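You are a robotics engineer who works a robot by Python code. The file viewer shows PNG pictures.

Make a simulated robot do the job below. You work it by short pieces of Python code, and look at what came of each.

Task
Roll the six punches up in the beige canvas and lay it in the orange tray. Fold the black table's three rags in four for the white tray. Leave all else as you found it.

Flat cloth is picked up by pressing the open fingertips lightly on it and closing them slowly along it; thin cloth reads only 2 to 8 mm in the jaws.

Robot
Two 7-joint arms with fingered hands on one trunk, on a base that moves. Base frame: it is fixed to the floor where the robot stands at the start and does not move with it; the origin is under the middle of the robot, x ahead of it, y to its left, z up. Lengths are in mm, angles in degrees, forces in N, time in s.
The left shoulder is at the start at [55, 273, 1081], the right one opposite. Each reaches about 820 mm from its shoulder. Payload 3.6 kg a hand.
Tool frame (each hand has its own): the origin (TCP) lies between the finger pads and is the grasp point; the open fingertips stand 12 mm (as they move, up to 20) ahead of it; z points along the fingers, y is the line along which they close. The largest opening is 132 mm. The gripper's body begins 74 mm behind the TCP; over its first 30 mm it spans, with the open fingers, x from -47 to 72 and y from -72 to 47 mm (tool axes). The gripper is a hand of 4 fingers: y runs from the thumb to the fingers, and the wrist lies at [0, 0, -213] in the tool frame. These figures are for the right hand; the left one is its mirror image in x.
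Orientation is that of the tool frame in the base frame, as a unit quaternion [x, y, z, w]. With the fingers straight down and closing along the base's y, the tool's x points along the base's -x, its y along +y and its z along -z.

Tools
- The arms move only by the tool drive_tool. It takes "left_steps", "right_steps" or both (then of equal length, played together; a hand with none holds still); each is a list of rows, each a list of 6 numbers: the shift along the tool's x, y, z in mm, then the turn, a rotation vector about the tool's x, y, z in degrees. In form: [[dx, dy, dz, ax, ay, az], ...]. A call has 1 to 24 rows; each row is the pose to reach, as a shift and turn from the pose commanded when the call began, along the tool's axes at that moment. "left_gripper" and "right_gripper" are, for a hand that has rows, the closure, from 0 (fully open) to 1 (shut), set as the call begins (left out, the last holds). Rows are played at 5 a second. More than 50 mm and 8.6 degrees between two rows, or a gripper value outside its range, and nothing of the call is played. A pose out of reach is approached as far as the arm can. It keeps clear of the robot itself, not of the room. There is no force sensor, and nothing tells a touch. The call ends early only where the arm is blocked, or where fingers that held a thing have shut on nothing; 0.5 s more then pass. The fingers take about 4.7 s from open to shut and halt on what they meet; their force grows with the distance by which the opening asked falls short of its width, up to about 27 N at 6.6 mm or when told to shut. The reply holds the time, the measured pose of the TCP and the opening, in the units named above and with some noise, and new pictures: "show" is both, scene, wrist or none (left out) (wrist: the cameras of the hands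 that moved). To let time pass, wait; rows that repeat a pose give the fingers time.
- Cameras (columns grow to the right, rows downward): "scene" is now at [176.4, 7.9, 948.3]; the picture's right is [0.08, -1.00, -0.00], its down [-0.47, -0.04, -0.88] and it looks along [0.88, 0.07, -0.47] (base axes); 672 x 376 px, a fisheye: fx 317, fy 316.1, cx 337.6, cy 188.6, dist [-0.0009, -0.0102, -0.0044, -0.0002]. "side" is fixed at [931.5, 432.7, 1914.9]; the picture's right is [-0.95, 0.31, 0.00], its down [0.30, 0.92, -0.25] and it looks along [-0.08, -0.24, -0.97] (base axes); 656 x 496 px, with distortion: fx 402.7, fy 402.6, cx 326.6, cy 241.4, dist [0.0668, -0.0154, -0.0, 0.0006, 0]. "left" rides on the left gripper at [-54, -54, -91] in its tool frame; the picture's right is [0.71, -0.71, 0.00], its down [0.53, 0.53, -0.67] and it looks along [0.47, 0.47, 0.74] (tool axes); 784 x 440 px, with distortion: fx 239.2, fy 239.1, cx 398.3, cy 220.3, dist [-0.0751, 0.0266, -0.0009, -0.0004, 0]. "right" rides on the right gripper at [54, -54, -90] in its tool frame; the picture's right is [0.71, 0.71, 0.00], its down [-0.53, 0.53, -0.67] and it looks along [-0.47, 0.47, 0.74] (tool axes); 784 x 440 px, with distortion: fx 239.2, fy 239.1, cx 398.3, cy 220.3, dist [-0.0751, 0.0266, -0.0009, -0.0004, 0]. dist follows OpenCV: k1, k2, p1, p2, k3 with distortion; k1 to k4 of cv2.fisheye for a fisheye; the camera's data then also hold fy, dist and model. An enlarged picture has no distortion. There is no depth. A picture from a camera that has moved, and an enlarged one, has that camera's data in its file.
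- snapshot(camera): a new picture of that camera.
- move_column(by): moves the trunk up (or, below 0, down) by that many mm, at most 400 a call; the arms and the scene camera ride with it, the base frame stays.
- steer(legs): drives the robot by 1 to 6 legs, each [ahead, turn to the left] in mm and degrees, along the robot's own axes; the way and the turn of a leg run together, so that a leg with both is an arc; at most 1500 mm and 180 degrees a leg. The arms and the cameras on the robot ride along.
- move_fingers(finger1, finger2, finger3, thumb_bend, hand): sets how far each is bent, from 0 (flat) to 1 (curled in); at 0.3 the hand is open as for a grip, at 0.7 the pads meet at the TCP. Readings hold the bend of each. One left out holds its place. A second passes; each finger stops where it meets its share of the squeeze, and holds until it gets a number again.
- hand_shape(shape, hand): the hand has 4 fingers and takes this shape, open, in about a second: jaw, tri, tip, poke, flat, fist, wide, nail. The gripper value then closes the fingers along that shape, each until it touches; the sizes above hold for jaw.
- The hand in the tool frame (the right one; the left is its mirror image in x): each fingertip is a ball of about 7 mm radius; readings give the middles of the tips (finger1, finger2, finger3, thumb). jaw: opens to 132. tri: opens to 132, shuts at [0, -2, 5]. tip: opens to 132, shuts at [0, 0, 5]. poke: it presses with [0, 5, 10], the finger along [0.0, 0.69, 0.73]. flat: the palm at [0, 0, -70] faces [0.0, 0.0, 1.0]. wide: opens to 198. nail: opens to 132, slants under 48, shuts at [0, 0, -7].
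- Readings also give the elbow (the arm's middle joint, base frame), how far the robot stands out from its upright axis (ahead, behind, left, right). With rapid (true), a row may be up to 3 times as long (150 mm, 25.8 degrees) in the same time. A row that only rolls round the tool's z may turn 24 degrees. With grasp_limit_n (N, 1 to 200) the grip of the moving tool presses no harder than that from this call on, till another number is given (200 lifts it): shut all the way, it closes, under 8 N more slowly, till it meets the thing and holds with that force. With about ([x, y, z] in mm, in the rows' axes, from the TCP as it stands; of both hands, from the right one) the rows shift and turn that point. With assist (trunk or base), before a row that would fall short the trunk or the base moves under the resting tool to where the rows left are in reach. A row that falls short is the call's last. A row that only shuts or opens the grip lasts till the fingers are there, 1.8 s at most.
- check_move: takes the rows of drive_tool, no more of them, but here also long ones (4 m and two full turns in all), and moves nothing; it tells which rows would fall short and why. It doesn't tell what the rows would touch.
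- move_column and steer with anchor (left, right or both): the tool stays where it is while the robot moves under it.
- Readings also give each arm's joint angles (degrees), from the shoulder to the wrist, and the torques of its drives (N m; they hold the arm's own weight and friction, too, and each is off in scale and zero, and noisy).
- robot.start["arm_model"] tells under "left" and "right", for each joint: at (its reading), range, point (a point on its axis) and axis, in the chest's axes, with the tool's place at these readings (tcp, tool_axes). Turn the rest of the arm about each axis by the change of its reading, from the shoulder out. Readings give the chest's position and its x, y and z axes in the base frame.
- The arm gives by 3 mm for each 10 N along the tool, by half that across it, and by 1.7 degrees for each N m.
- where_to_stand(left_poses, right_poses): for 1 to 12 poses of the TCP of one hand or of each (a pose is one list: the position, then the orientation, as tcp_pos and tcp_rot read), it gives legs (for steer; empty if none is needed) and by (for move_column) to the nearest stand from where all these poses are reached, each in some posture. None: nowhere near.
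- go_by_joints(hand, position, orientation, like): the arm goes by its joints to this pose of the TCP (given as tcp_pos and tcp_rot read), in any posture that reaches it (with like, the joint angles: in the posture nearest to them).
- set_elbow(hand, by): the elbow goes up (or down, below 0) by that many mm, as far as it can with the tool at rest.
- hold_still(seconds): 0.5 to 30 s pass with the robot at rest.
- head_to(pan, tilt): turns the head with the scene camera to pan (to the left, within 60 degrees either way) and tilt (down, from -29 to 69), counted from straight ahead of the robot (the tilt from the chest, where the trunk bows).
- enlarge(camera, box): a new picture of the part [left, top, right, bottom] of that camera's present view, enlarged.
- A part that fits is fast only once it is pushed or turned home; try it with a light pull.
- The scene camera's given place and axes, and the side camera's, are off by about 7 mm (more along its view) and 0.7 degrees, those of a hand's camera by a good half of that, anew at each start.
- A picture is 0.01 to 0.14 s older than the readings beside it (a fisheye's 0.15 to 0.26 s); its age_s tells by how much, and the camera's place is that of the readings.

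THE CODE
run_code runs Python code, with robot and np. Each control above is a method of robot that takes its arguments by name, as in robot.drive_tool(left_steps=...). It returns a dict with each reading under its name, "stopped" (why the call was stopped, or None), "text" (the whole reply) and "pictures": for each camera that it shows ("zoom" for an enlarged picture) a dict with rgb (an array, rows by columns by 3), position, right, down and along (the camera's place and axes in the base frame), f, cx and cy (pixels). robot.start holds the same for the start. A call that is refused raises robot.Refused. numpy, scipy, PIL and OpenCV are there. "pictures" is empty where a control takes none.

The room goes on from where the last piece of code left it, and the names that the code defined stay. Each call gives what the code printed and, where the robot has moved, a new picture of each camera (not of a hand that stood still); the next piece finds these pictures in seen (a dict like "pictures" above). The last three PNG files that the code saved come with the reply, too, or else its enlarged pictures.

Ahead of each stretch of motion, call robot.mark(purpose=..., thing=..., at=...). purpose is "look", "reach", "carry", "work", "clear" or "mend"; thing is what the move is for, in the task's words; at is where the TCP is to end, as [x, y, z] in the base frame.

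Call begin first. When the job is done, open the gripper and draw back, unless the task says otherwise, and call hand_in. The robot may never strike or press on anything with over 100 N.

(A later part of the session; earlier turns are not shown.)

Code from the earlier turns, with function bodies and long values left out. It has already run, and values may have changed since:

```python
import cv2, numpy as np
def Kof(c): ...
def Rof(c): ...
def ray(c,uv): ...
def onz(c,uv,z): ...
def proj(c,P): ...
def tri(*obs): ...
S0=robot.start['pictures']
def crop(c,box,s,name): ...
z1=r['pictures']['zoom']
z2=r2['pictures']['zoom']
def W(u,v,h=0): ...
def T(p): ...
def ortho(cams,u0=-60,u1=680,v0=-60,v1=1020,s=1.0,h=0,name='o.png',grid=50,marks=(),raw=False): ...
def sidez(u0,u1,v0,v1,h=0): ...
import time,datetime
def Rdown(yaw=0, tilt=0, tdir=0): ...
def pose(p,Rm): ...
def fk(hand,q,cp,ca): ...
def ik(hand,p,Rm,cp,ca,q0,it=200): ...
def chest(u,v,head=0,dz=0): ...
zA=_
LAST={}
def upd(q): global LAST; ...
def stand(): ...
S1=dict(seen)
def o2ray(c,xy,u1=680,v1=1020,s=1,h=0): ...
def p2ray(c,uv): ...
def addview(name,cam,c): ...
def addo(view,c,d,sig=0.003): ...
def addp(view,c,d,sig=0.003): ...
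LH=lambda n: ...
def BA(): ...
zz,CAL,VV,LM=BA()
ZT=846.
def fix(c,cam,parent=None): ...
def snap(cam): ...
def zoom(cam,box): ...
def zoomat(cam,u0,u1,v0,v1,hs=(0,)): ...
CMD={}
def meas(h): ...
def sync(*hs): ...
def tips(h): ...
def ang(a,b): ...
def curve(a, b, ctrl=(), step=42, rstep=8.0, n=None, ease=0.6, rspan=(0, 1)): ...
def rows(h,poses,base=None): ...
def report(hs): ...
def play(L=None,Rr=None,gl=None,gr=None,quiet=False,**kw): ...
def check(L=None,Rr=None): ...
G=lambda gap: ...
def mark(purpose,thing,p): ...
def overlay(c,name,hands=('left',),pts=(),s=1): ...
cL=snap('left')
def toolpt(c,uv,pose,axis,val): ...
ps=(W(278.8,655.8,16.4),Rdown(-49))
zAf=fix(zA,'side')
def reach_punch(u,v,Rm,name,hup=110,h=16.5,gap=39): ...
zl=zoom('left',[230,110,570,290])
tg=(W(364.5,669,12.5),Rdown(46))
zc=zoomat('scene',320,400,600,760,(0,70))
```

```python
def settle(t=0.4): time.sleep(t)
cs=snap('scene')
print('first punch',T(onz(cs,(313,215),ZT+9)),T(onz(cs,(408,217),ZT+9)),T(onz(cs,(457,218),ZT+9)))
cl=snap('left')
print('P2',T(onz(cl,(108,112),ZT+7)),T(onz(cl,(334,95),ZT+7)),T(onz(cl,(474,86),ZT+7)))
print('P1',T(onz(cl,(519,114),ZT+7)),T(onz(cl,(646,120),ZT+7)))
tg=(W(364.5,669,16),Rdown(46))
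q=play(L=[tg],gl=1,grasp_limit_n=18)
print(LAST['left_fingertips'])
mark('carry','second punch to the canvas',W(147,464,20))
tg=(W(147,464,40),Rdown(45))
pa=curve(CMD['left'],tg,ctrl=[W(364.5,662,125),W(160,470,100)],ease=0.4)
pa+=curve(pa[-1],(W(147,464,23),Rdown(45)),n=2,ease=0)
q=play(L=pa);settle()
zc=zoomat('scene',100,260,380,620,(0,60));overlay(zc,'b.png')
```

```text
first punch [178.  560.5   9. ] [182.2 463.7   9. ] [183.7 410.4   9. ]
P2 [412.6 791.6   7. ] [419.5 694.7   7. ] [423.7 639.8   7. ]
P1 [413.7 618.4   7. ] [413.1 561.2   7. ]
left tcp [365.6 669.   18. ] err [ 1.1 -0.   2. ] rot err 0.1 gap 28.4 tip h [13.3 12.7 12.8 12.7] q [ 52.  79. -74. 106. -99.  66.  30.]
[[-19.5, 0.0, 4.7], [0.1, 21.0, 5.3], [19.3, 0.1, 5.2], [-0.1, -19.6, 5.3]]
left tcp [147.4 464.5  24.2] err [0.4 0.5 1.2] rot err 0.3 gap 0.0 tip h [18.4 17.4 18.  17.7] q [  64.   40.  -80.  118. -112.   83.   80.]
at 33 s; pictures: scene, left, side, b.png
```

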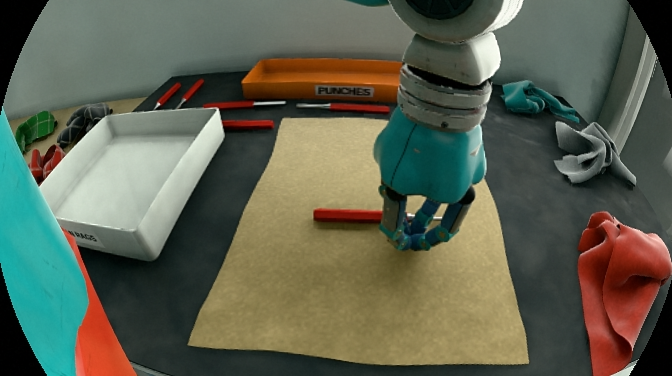

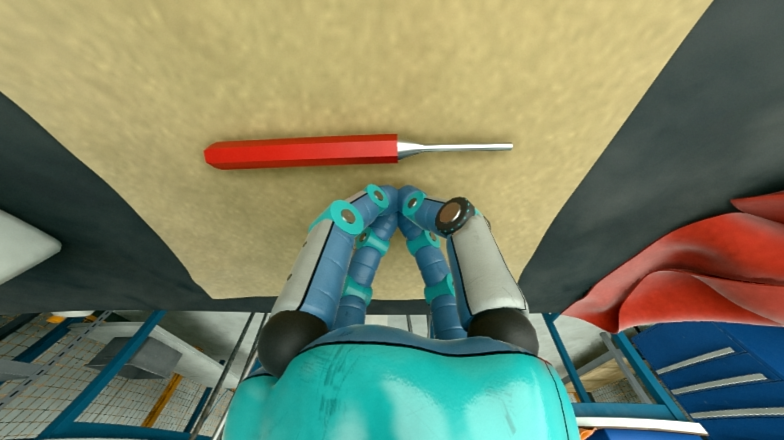

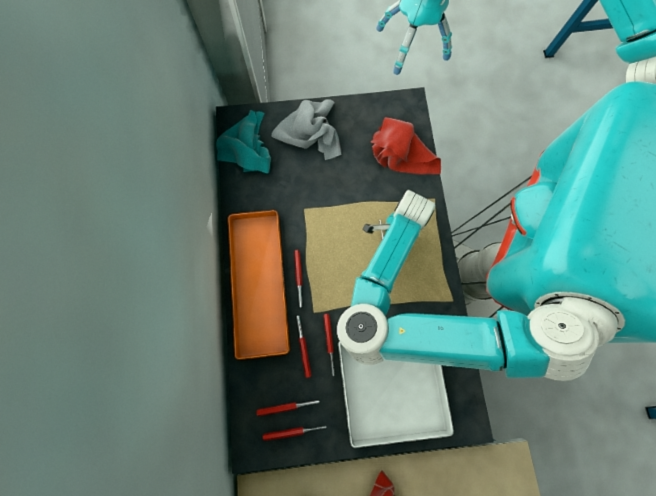

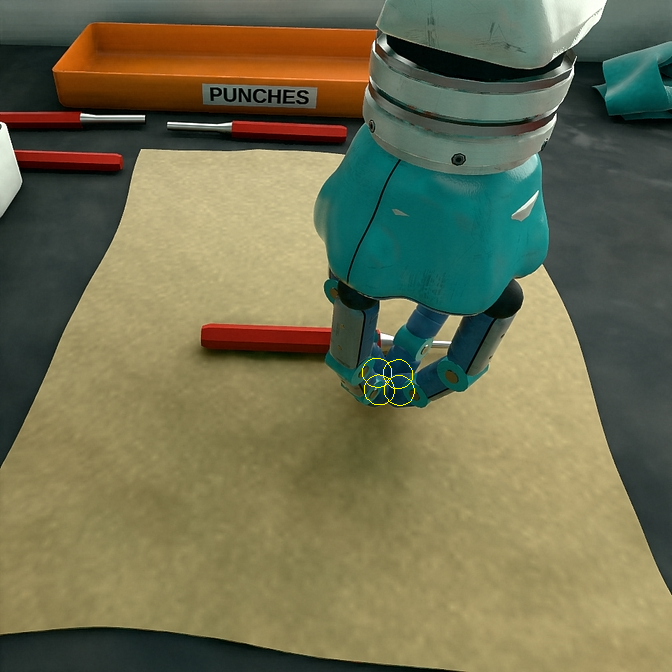

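```python
zs_=zoomat('side',320,570,460,940)
_=ortho(zs_,320,570,460,940,s=2.4,h=7,name='a.png',grid=20,marks=[T(np.r_[LM[n],ZT]) for n in LM])
zc=zoomat('scene',320,450,460,810)
_=ortho(zc,320,470,460,820,s=3,h=7,name='b.png',grid=20,marks=[T(np.r_[LM[n],ZT]) for n in LM])
cl=snap('left')
for h in (9,13): print([T(onz(cl,x,ZT+h)) for x in [(205,156),(398,149),(512,147)]])
```

```text
[array([173.3, 562. ,   9. ]), array([175.8, 463.9,   9. ]), array([177.3, 408.7,   9. ])]
[array([175.3, 558.4,  13. ]), array([177.6, 463.9,  13. ]), array([179.1, 410.8,  13. ])]
at 33 s; pictures: a.png, b.png
```

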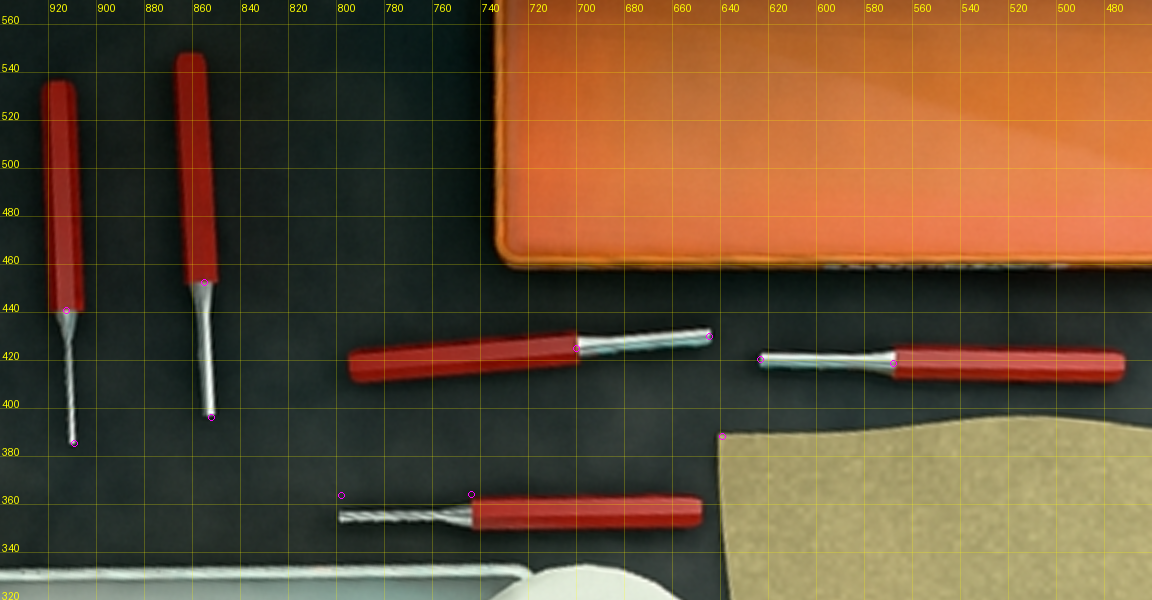

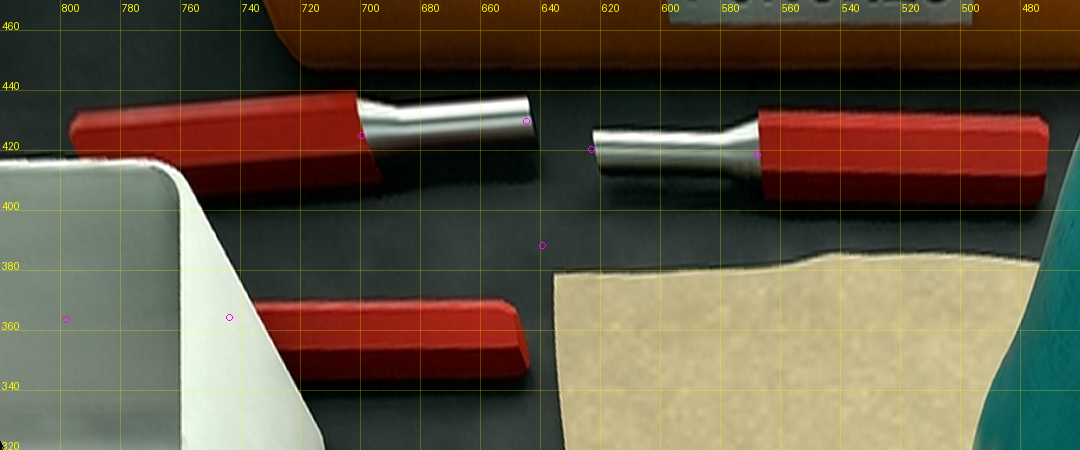

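```python
def reach_punch(u,v,Rm,name,hup=90,h=14,gap=42,purpose='reach'):
    p0=T(CMD['left'][0])
    mark(purpose,name,W(u,v,h+2))
    pa=curve(CMD['left'],(W(u,v,42),Rm),ctrl=[W(p0[0],p0[1],hup+20),W(u,v,hup+20)],rspan=(0.1,0.85),ease=0.4)
    pa+=[(W(u,v,27),Rm),(W(u,v,18),Rm),(W(u,v,h),Rm)]
    return play(L=pa,gl=G(gap))
def grip(gl=None,gr=None,**kw):
    return play(L=[CMD['left']] if gl is not None else None,Rr=[CMD['right']] if gr is not None else None,gl=gl,gr=gr,**kw)
q=reach_punch(354,666,Rdown(46),'second punch',purpose='mend')
zl=zoom('left',[230,110,570,290]);overlay(zl,'a.png');print(zl['age_s'])
```

```text
left tcp [354.2 666.5  16.5] err [0.2 0.5 2.5] rot err 0.2 gap 41.2 tip h [11.7 12.3 11.4 12.4] q [  52.   79.  -75.  108. -100.   65.   32.]
0.037
at 36 s; pictures: scene, left, side, a.png
```

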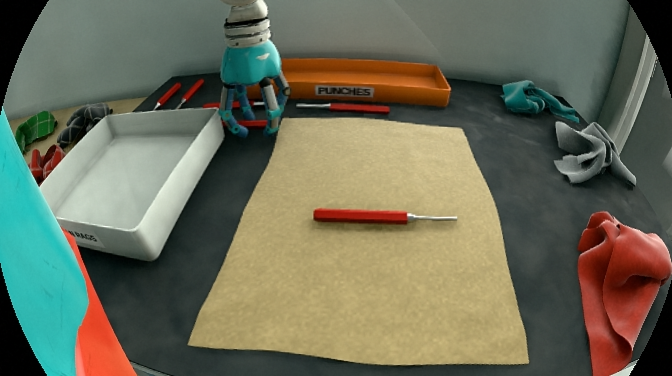

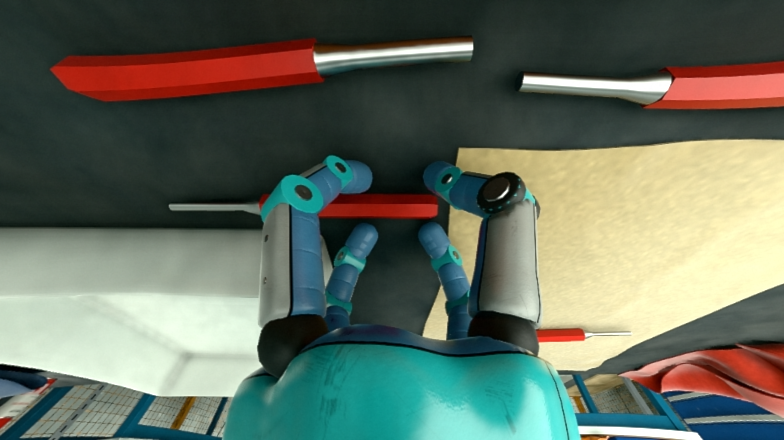

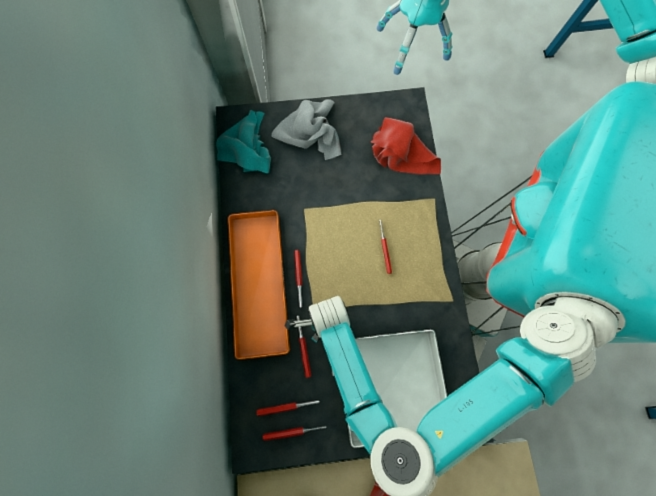

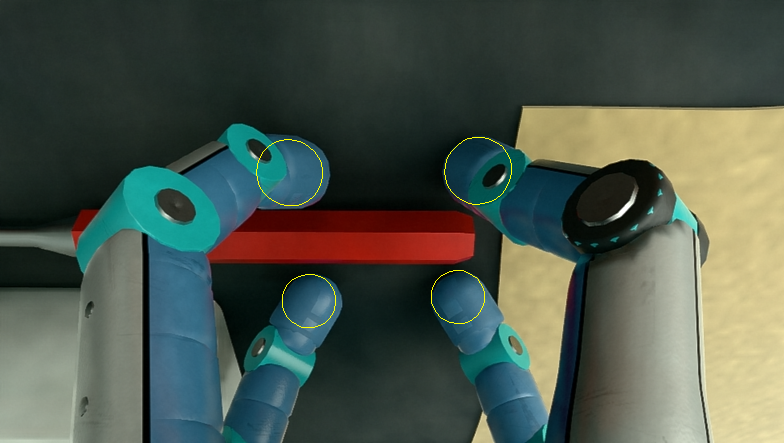

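```python
def carry_punch(u,v,h,Rm,name,back=(0,0),hup=110):
    p0=T(CMD['left'][0]);R0=CMD['left'][1]
    mark('carry',name+' to the canvas',W(u,v,h))
    pa=[(W(p0[0],p0[1],22),R0),(W(p0[0],p0[1],36),R0)]
    pa+=curve(pa[-1],(W(u,v,h+22),Rm),ctrl=[W(p0[0]+back[0],p0[1]+back[1],hup+20),W(u,v,hup)],ease=0.4,rspan=(0.12,0.92))
    pa+=[(W(u,v,h+8),Rm),(W(u,v,h),Rm)]
    return play(L=pa)
q=grip(gl=1,grasp_limit_n=18);print(LAST['left_fingertips'])
if 12<LAST['left_finger_gap']<25:
    q=carry_punch(148,463,23,Rdown(46),'second punch')
    zc=zoomat('scene',100,260,380,620,(0,60));overlay(zc,'b.png')
```

```text
left tcp [354.8 665.9  16.1] err [ 0.8 -0.1  2.1] rot err 0.4 gap 18.0 tip h [11.9 11.2 11.7 11.3] q [  52.   79.  -75.  108. -100.   65.   32.]
[[-15.1, 0.7, 4.2], [0.1, 15.7, 4.8], [15.5, 0.3, 4.4], [-0.1, -13.8, 4.9]]
left tcp [147.9 463.7  23.9] err [-0.1  0.7  0.9] rot err 0.3 gap 18.0 tip h [19.7 19.1 19.5 19. ] q [  64.   40.  -80.  118. -112.   83.   81.]
at 40 s; pictures: scene, left, side, b.png
```

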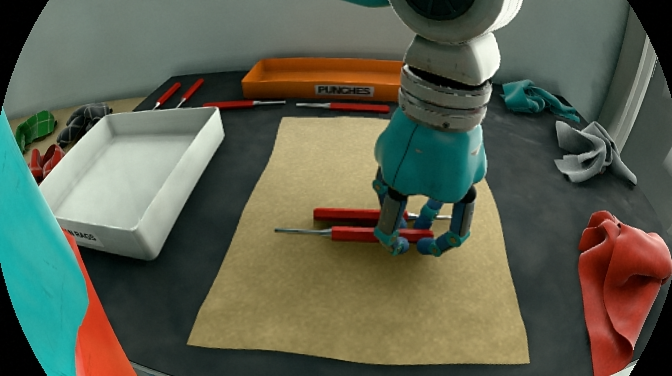

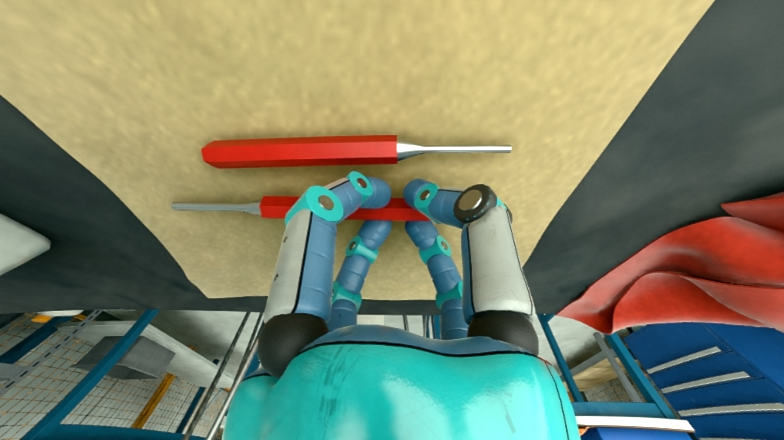

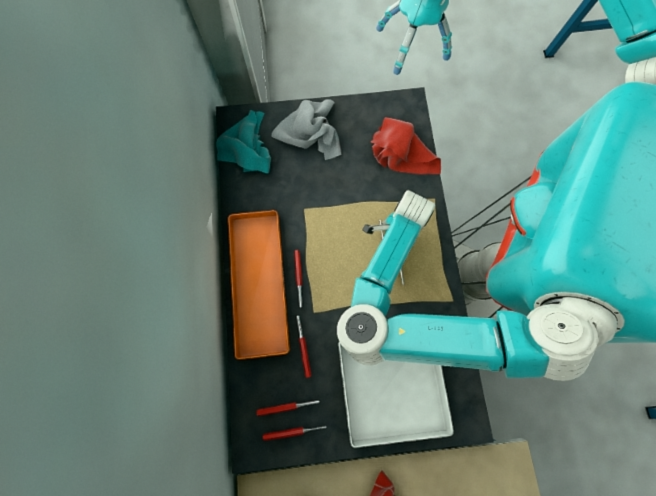

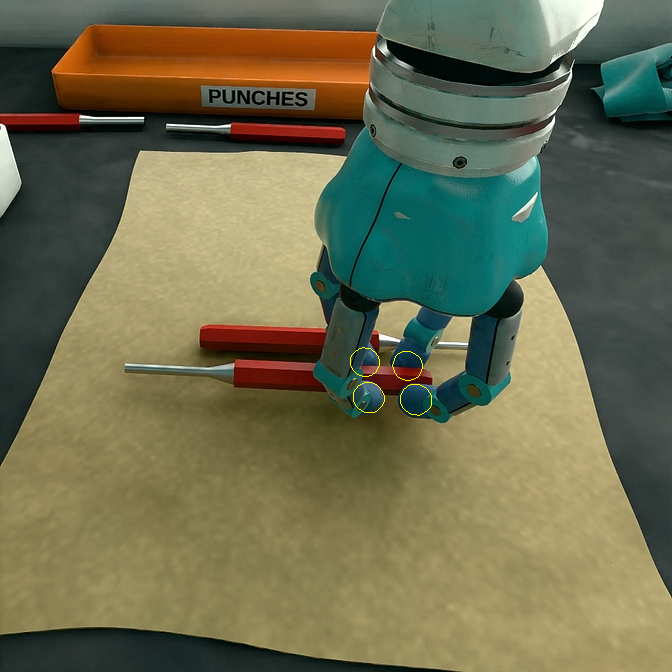

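```python
q=play(L=[(W(148.5,463,19),Rdown(46.5))])
q=grip(gl=G(32))
q=reach_punch(415,523,Rdown(43.5),'third punch',gap=39)
zl=zoom('left',[230,110,570,290]);overlay(zl,'a.png')
```

```text
left tcp [148.8 463.2  20.5] err [0.3 0.2 1.5] rot err 0.2 gap 18.0 tip h [16.3 15.7 16.1 15.6] q [  64.   40.  -80.  118. -113.   83.   81.]
left tcp [148.7 463.3  21. ] err [0.2 0.3 2. ] rot err 0.2 gap 31.6 tip h [16.3 16.4 15.3 15.3] q [  64.   40.  -80.  118. -113.   83.   81.]
left tcp [415.8 522.9  16.7] err [ 0.8 -0.1  2.7] rot err 0.2 gap 39.6 tip h [11.7 11.1 11.9 11.7] q [ 63.  53. -74.  78. -98.  74.  25.]
at 45 s; pictures: scene, left, side, a.png
```

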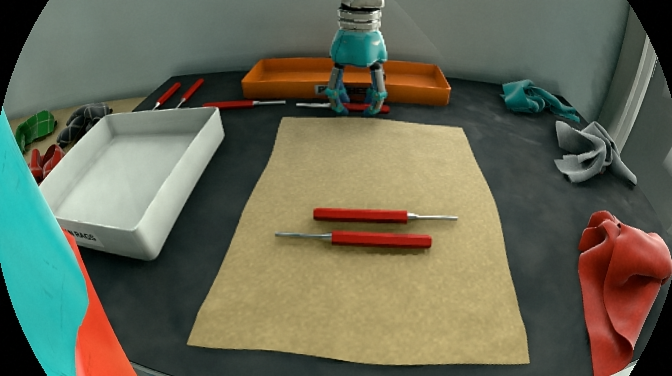

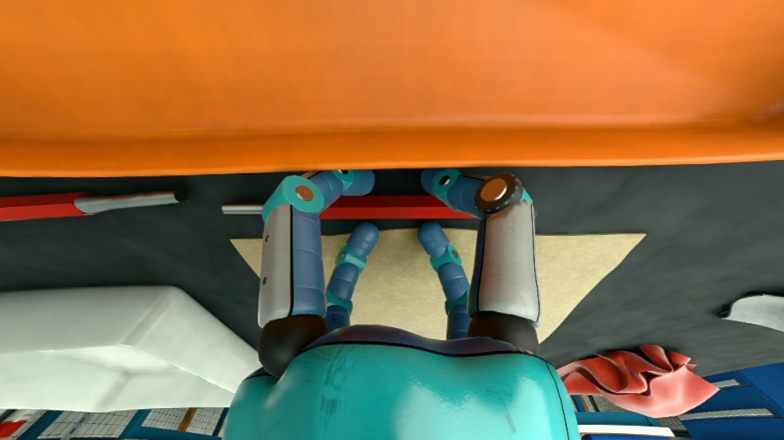

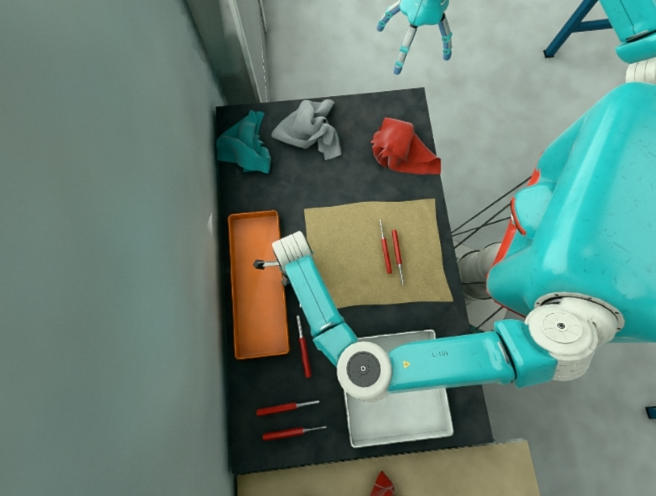

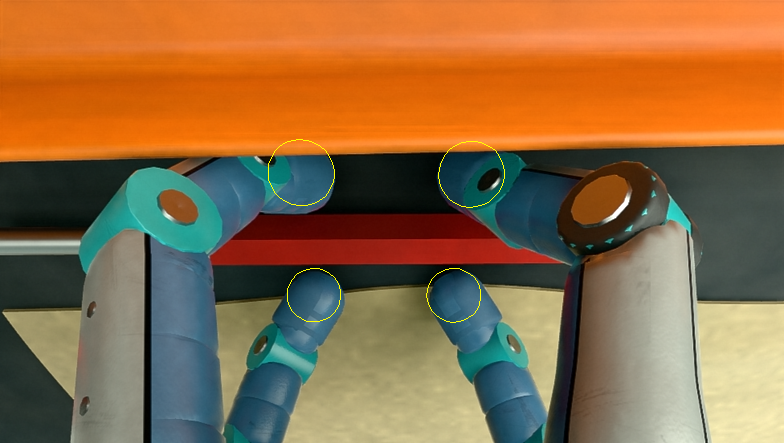

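```python
cs=snap('scene')
print([T(onz(cs,x,ZT+9))[:2] for x in [(313,215),(407,217),(431,242),(332,237)]])
q=grip(gl=1,grasp_limit_n=18)
if 12<LAST['left_finger_gap']<25:
    q=carry_punch(163,496,33,Rdown(46.3),'third punch',back=(-10,0))
    zl=zoom('left',[150,110,650,290]);overlay(zl,'a.png')
```

```text
[array([177.5, 560.4]), array([181.7, 465. ]), array([149.9, 443.6]), array([150.4, 538.6])]
left tcp [415.7 522.6  16.1] err [ 0.7 -0.4  2.1] rot err 0.1 gap 19.2 tip h [12.4 11.7 11.7 12.5] q [ 63.  53. -74.  78. -98.  74.  25.]
left tcp [163.1 496.3  34.2] err [0.1 0.3 1.2] rot err 0.3 gap 19.2 tip h [30.5 29.7 29.9 30.6] q [  64.   48.  -80.  124. -111.   82.   80.]
at 50 s; pictures: scene, left, side, a.png
```

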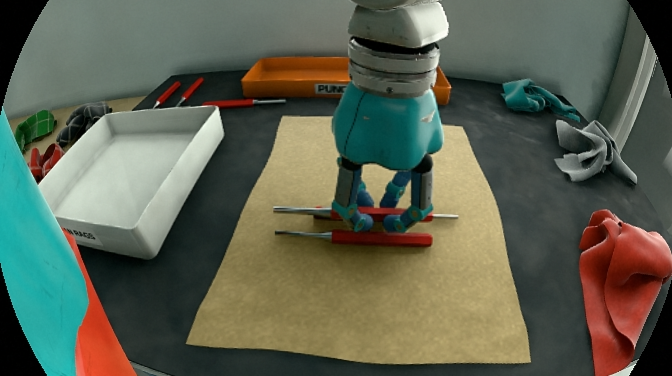

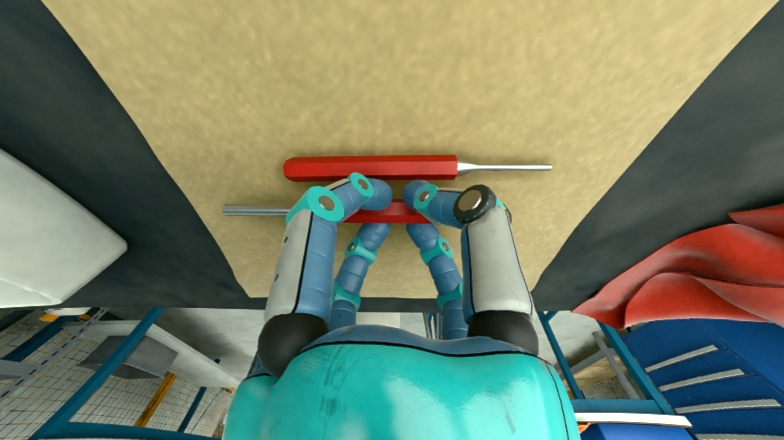

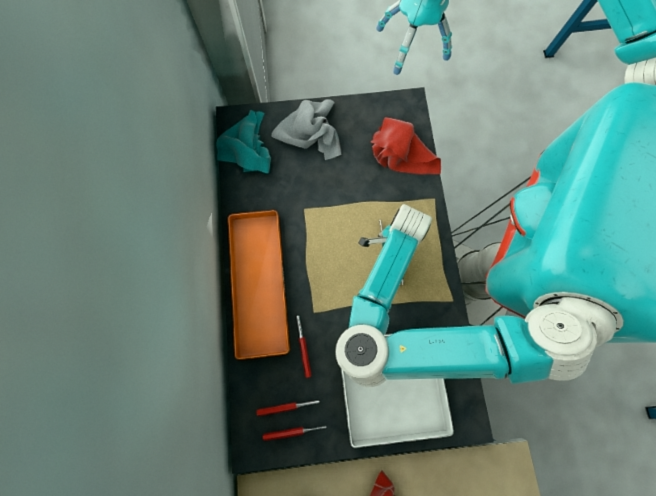

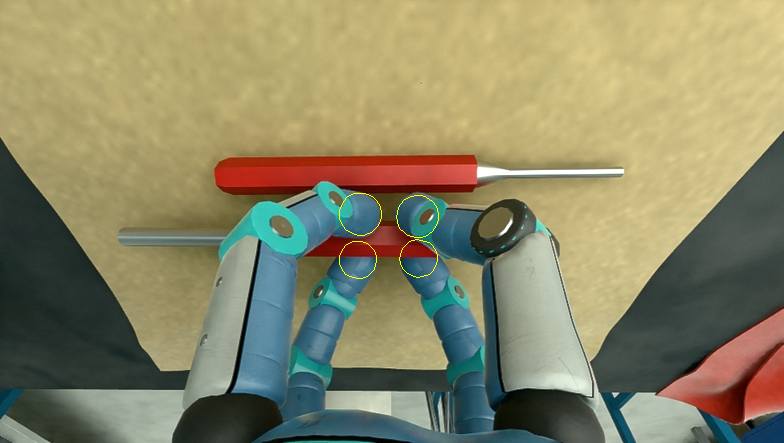

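```python
q=grip(gl=G(36))
q=reach_punch(417,764,Rdown(50),'fourth punch',gap=40,hup=120)
print(LAST['robot x, y, heading'],LAST['chest position'])
zl=zoom('left',[230,110,570,290]);overlay(zl,'a.png')
zc=zoomat('scene',120,220,390,620,(0,30));overlay(zc,'b.png')
```

```text
left tcp [163.4 496.6  35.1] err [0.4 0.6 2.1] rot err 0.3 gap 35.6 tip h [29.7 29.8 30.2 30.7] q [  64.   48.  -80.  124. -111.   82.   80.]
left tcp [417.6 764.2  16.1] err [0.6 0.2 2.1] rot err 0.2 gap 40.8 tip h [11.3 10.3 11.  10.5] q [ 49.  87. -76.  95. -89.  60.  13.]
[340.8, 380.2, -45.7] [342.7, 380.8, 1213.6]
at 54 s; pictures: scene, left, side, a.png, b.png
```

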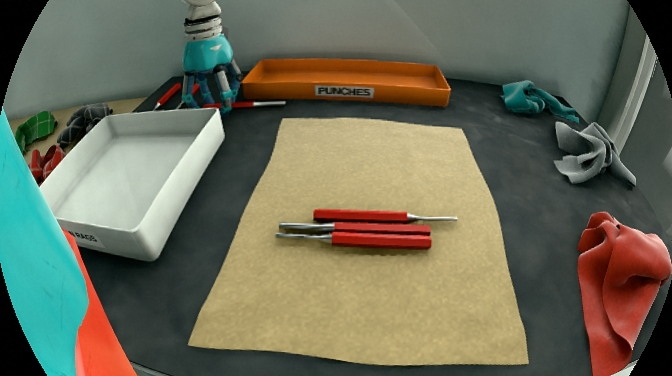

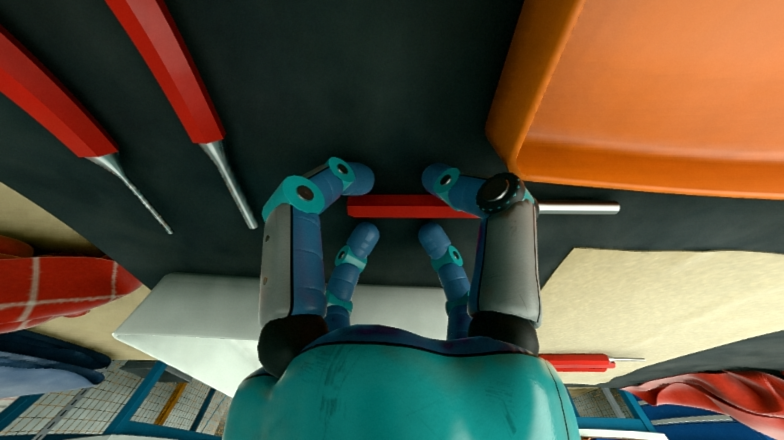

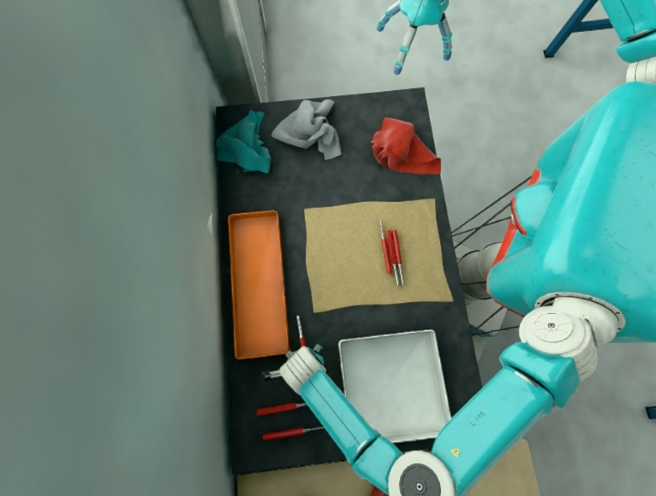

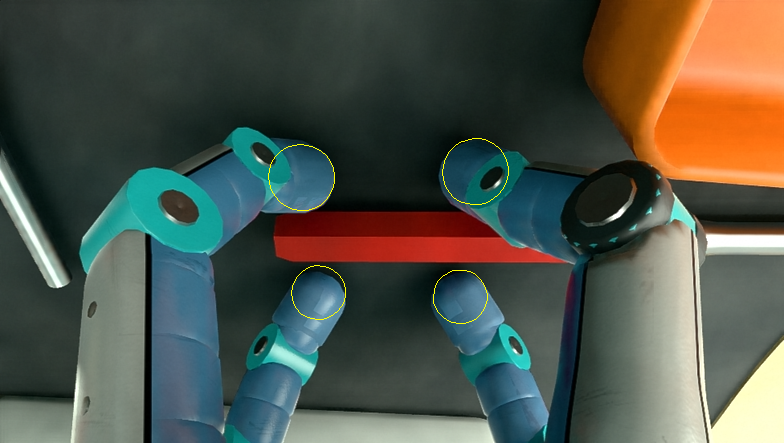

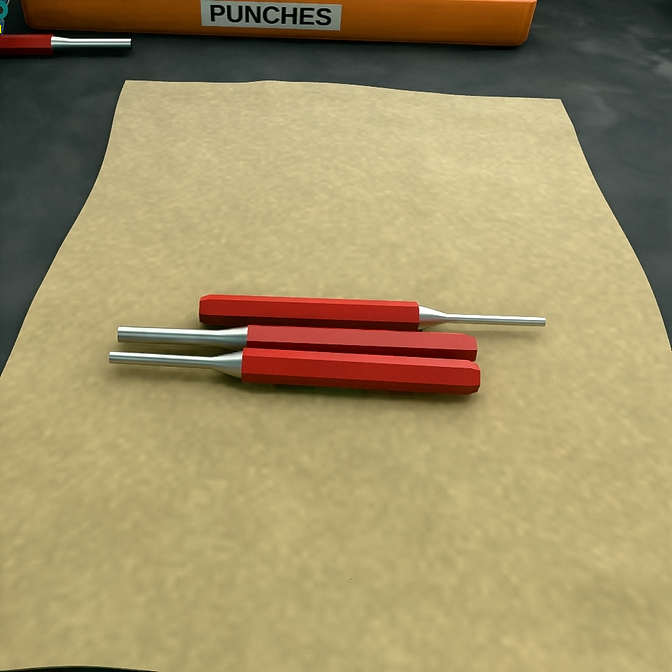

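```python
cl=snap('left')
print('P5',T(onz(cl,(208,142),ZT+11.5)),T(onz(cl,(254,227),ZT+11.5)),'P6',T(onz(cl,(99,156),ZT+11.5)),T(onz(cl,(171,233),ZT+11.5)))
print([T(onz(zc,x,ZT+9))[:2] for x in [(200,309),(418,316),(247,339),(477,348),(243,365),(479,378)]])
q=grip(gl=1,grasp_limit_n=18)
if 12<LAST['left_finger_gap']<25:
    q=carry_punch(168.5,529,32,Rdown(46),'fourth punch',back=(-8,5),hup=135)
    zl=zoom('left',[150,110,650,290]);overlay(zl,'a.png')
```

```text
P5 [447.8 850.1  11.5] [396.6 845.7  11.5] P6 [436.6 903.7  11.5] [386.4 899.9  11.5]
[array([178.3, 559.5]), array([181.6, 464.4]), array([162.7, 537.4]), array([165.3, 441.5]), array([148.7, 537.8]), array([149.6, 443. ])]
left tcp [418.1 763.9  15.7] err [ 1.1 -0.1  1.7] rot err 0.3 gap 21.6 tip h [12.1 11.5 11.8 11.1] q [ 49.  87. -76.  95. -89.  60.  13.]
left tcp [168.4 529.1  33.2] err [-0.1  0.1  1.2] rot err 0.1 gap 20.8 tip h [29.3 28.9 29.3 28.3] q [  61.   53.  -79.  128. -113.   82.   78.]
at 59 s; pictures: scene, left, side, a.png
```

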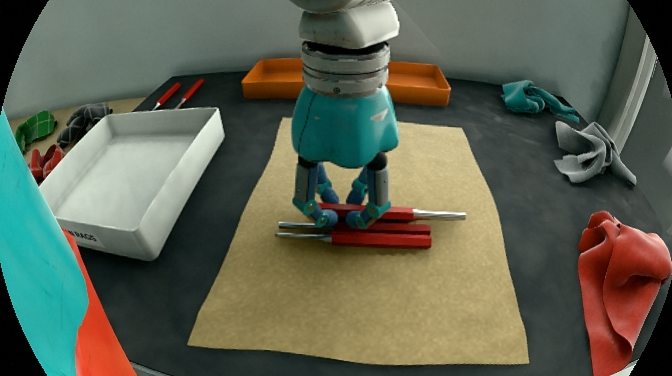

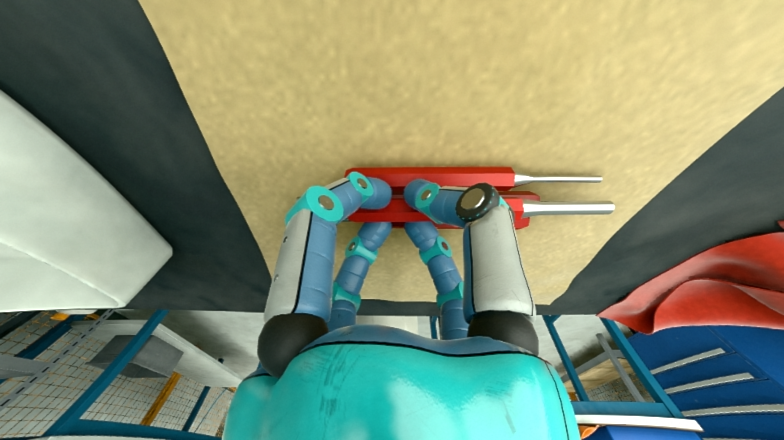

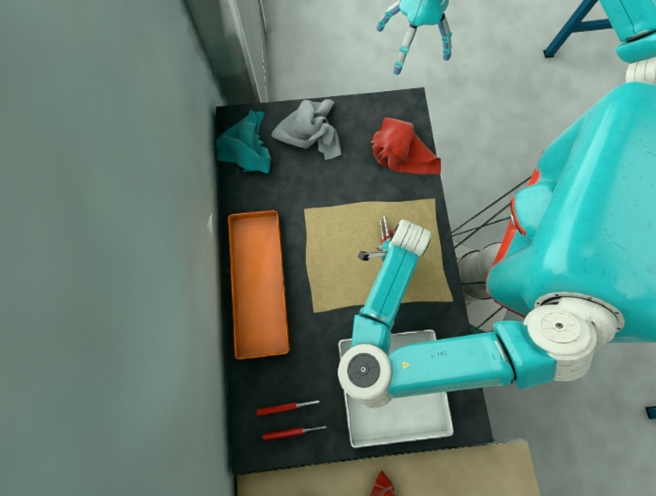

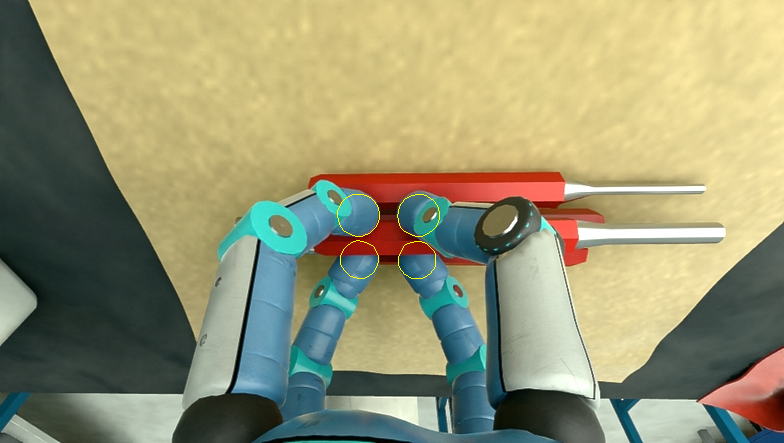

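```python
q=grip(gl=G(36))
check(L=[(W(492,854.5,14),Rdown(-42))])
q=reach_punch(492,854.5,Rdown(-42),'fifth punch',gap=44,hup=135)
zl=zoom('left',[230,110,570,290]);overlay(zl,'a.png')
zc=zoomat('scene',120,220,390,620,(0,30));overlay(zc,'b.png')
```

```text
left tcp [168.7 529.3  33.8] err [0.2 0.3 1.8] rot err 0.1 gap 36.0 tip h [29.1 29.  28.5 29.4] q [  61.   53.  -79.  128. -113.   82.   78.]
every row is in reach
left fingertips at the last pose, as now bent (base frame): [[1092.0, 523.0, 857.0], [1098.0, 557.0, 857.0], [1063.0, 563.0, 857.0], [1057.0, 528.0, 857.0]]
left tcp [492.9 854.2  16.1] err [ 0.9 -0.3  2.1] rot err 0.3 gap 43.2 tip h [10.4 11.  11.8 11.1] q [  48.   84.  -76.   69.  -76.   61. -107.]
at 65 s; pictures: scene, left, side, a.png, b.png
```

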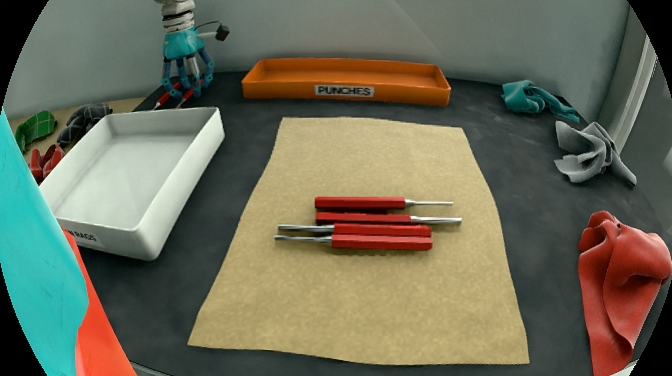

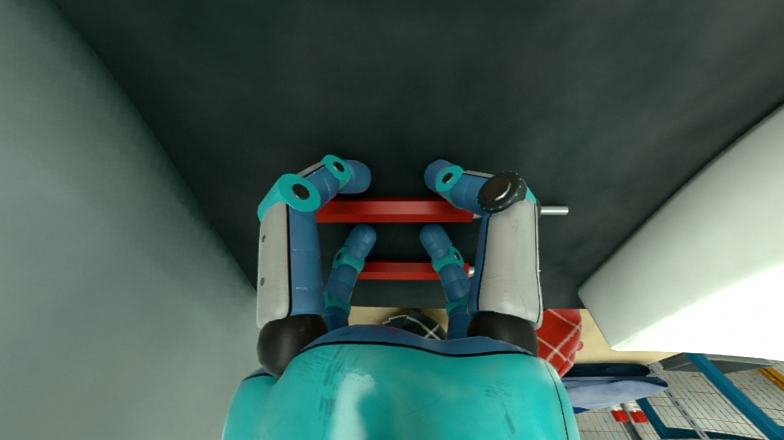

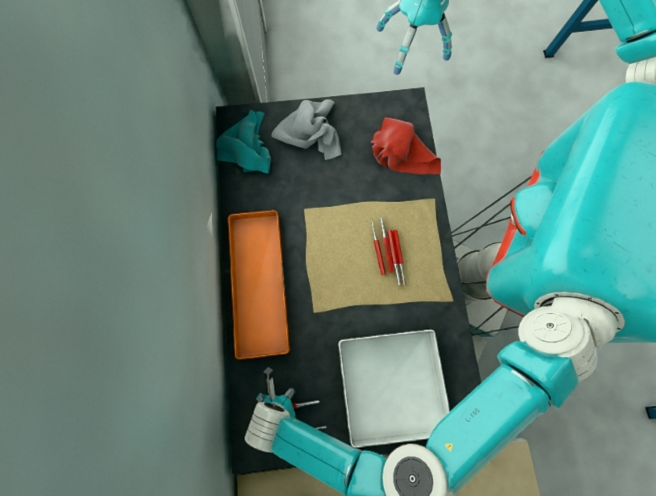

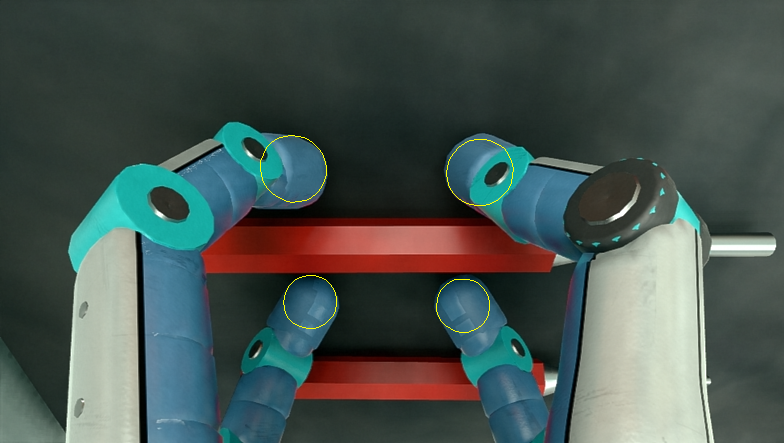

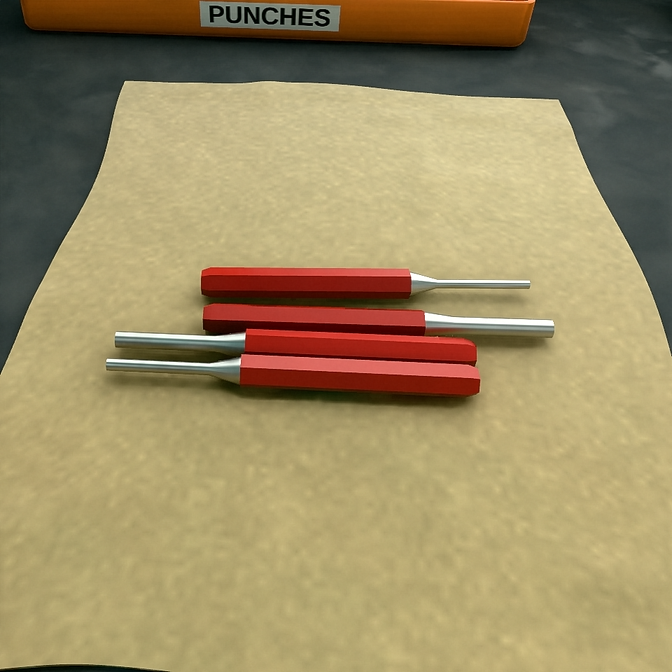

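```python
print([T(onz(zc,x,ZT+9))[:2] for x in [(202,281),(411,285),(204,319),(425,323),(246,342),(477,352),(241,369),(479,380)]])
cl=snap('left');print('P5',T(onz(cl,(396,211),ZT+11)),'P6',T(onz(cl,(396,271),ZT+11)))
q=grip(gl=1,grasp_limit_n=18)
if 12<LAST['left_finger_gap']<25:
    check(L=[(W(186,497,33),Rdown(-133))])
    q=carry_punch(186.5,497,34,Rdown(-133),'fifth punch',back=(-8,-8),hup=150)
    zl=zoom('left',[150,110,650,290]);overlay(zl,'a.png')
```

```text
[array([195.4, 560.4]), array([200.3, 465.3]), array([172.2, 556.5]), array([177.4, 461.2]), array([160.6, 537.2]), array([162.8, 441.3]), array([146.2, 538. ]), array([148.2, 442.6])]
P5 [494.  855.6  11. ] P6 [491.6 908.7  11. ]
left tcp [492.8 854.2  16.3] err [ 0.8 -0.3  2.3] rot err 0.3 gap 17.2 tip h [12.6 11.3 11.4 11.4] q [  48.   84.  -76.   69.  -76.   61. -107.]
every row is in reach
left fingertips at the last pose, as now bent (base frame): [[692.0, 248.0, 876.0], [712.0, 244.0, 875.0], [716.0, 265.0, 875.0], [696.0, 268.0, 875.0]]
left tcp [186.9 496.9  35.1] err [ 0.4 -0.1  1.1] rot err 0.4 gap 17.2 tip h [31.3 30.2 30.3 30.1] q [  66.   50.  -81.  121. -110.   79. -104.]
at 71 s; pictures: scene, left, side, a.png
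```

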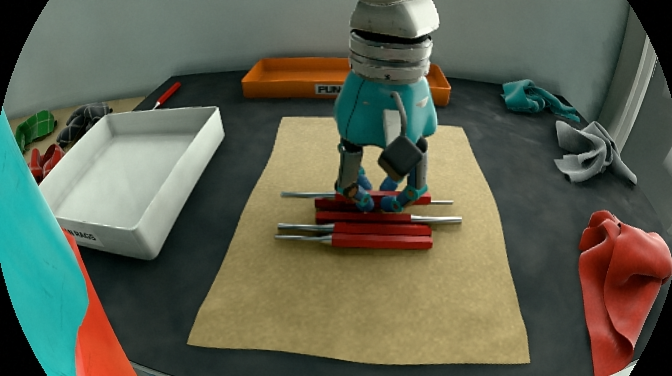

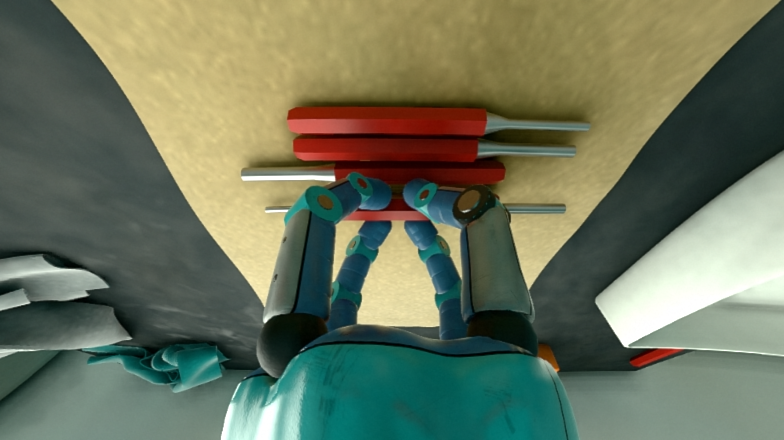

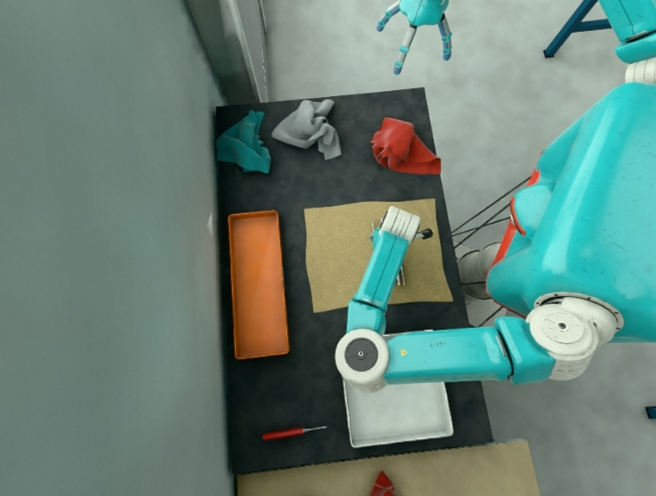

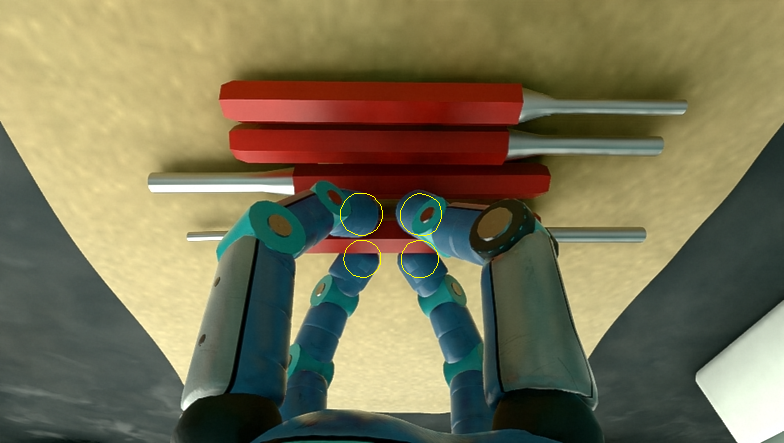

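```python
q=play(L=[(W(185,497,31.5),Rdown(-132.5))])
q=grip(gl=G(36))
q=reach_punch(481,912.5,Rdown(-41.7),'sixth punch',gap=45,hup=150)
zl=zoom('left',[230,110,570,290]);overlay(zl,'a.png')
zc=zoomat('scene',120,220,390,620,(0,30));overlay(zc,'b.png')
```

```text
left tcp [185.6 497.7  33.5] err [0.6 0.7 2. ] rot err 0.3 gap 17.2 tip h [29.7 28.5 28.7 28.6] q [  65.   50.  -81.  122. -110.   79. -103.]
left tcp [185.6 497.7  33.9] err [0.6 0.7 2.4] rot err 0.3 gap 35.2 tip h [29.2 28.8 28.4 28.8] q [  65.   50.  -81.  122. -110.   79. -103.]
left tcp [482.1 912.6  16.1] err [1.1 0.1 2.1] rot err 0.3 gap 45.2 tip h [11.4 10.6 11.3 10.4] q [  46.   89.  -80.   67.  -69.   57. -116.]
at 77 s; pictures: scene, left, side, a.png, b.png
```

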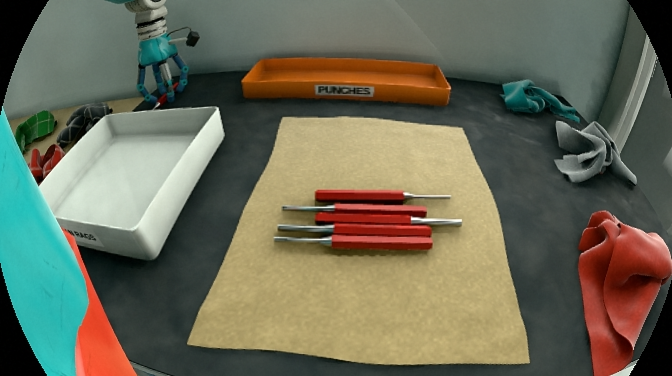

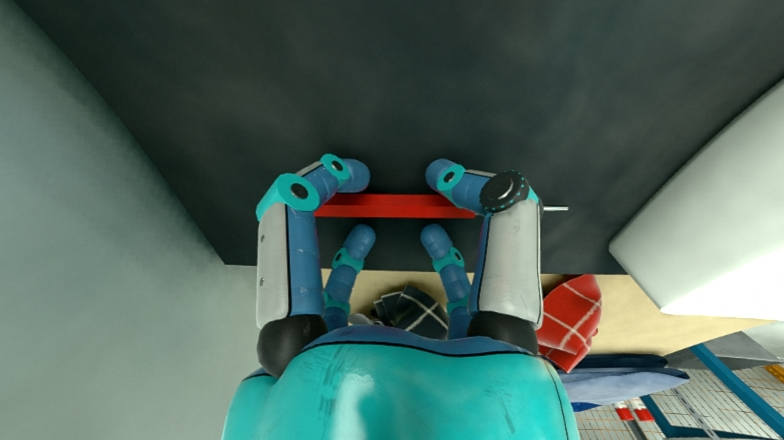

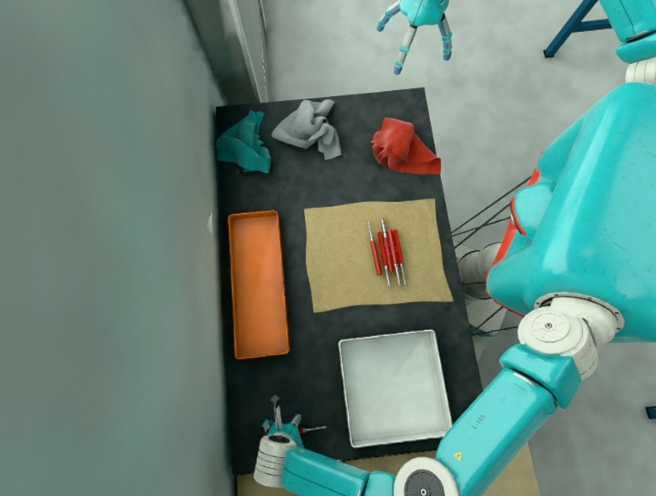

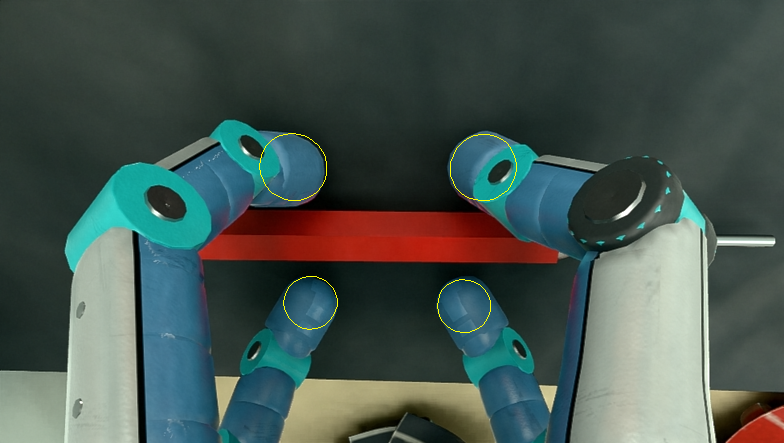

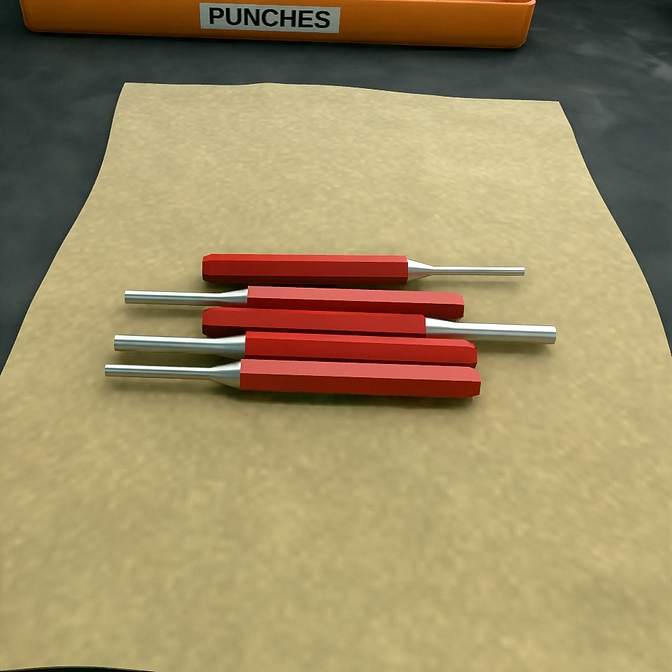

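```python
print([T(onz(zc,x,ZT+9))[:2] for x in [(203,268),(407,269),(248,299),(464,306),(203,321),(425,327),(246,345),(477,354),(241,374),(480,383)]])
q=grip(gl=1,grasp_limit_n=18)
if 12<LAST['left_finger_gap']<25:
    q=carry_punch(171.5,506,34,Rdown(47.5),'sixth punch',back=(-8,-8),hup=150)
    zl=zoom('left',[150,110,650,290]);overlay(zl,'a.png')
    print([T(onz(snap('left'),(396,211),ZT+h)) for h in (28,30,32)])
```

```text
[array([205.4, 561.2]), array([212.2, 466.3]), array([186.9, 538.6]), array([190.1, 443. ]), array([172.1, 556.9]), array([176.2, 461.4]), array([160.1, 537.1]), array([162.7, 441.4]), array([144.7, 537.8]), array([147.7, 442.4])]
left tcp [482.  912.7  15.9] err [1.  0.2 1.9] rot err 0.3 gap 18.8 tip h [12.5 10.7 10.4 11.1] q [  46.   89.  -80.   67.  -69.   57. -116.]
left tcp [171.8 506.3  34.9] err [0.3 0.3 0.9] rot err 0.2 gap 18.8 tip h [31.2 29.7 29.4 30.1] q [  64.   50.  -80.  125. -111.   81.   80.]
[array([168., 507.,  28.]), array([169.6, 507.1,  30. ]), array([171.3, 507.1,  32. ])]
at 83 s; pictures: scene, left, side, a.png
```

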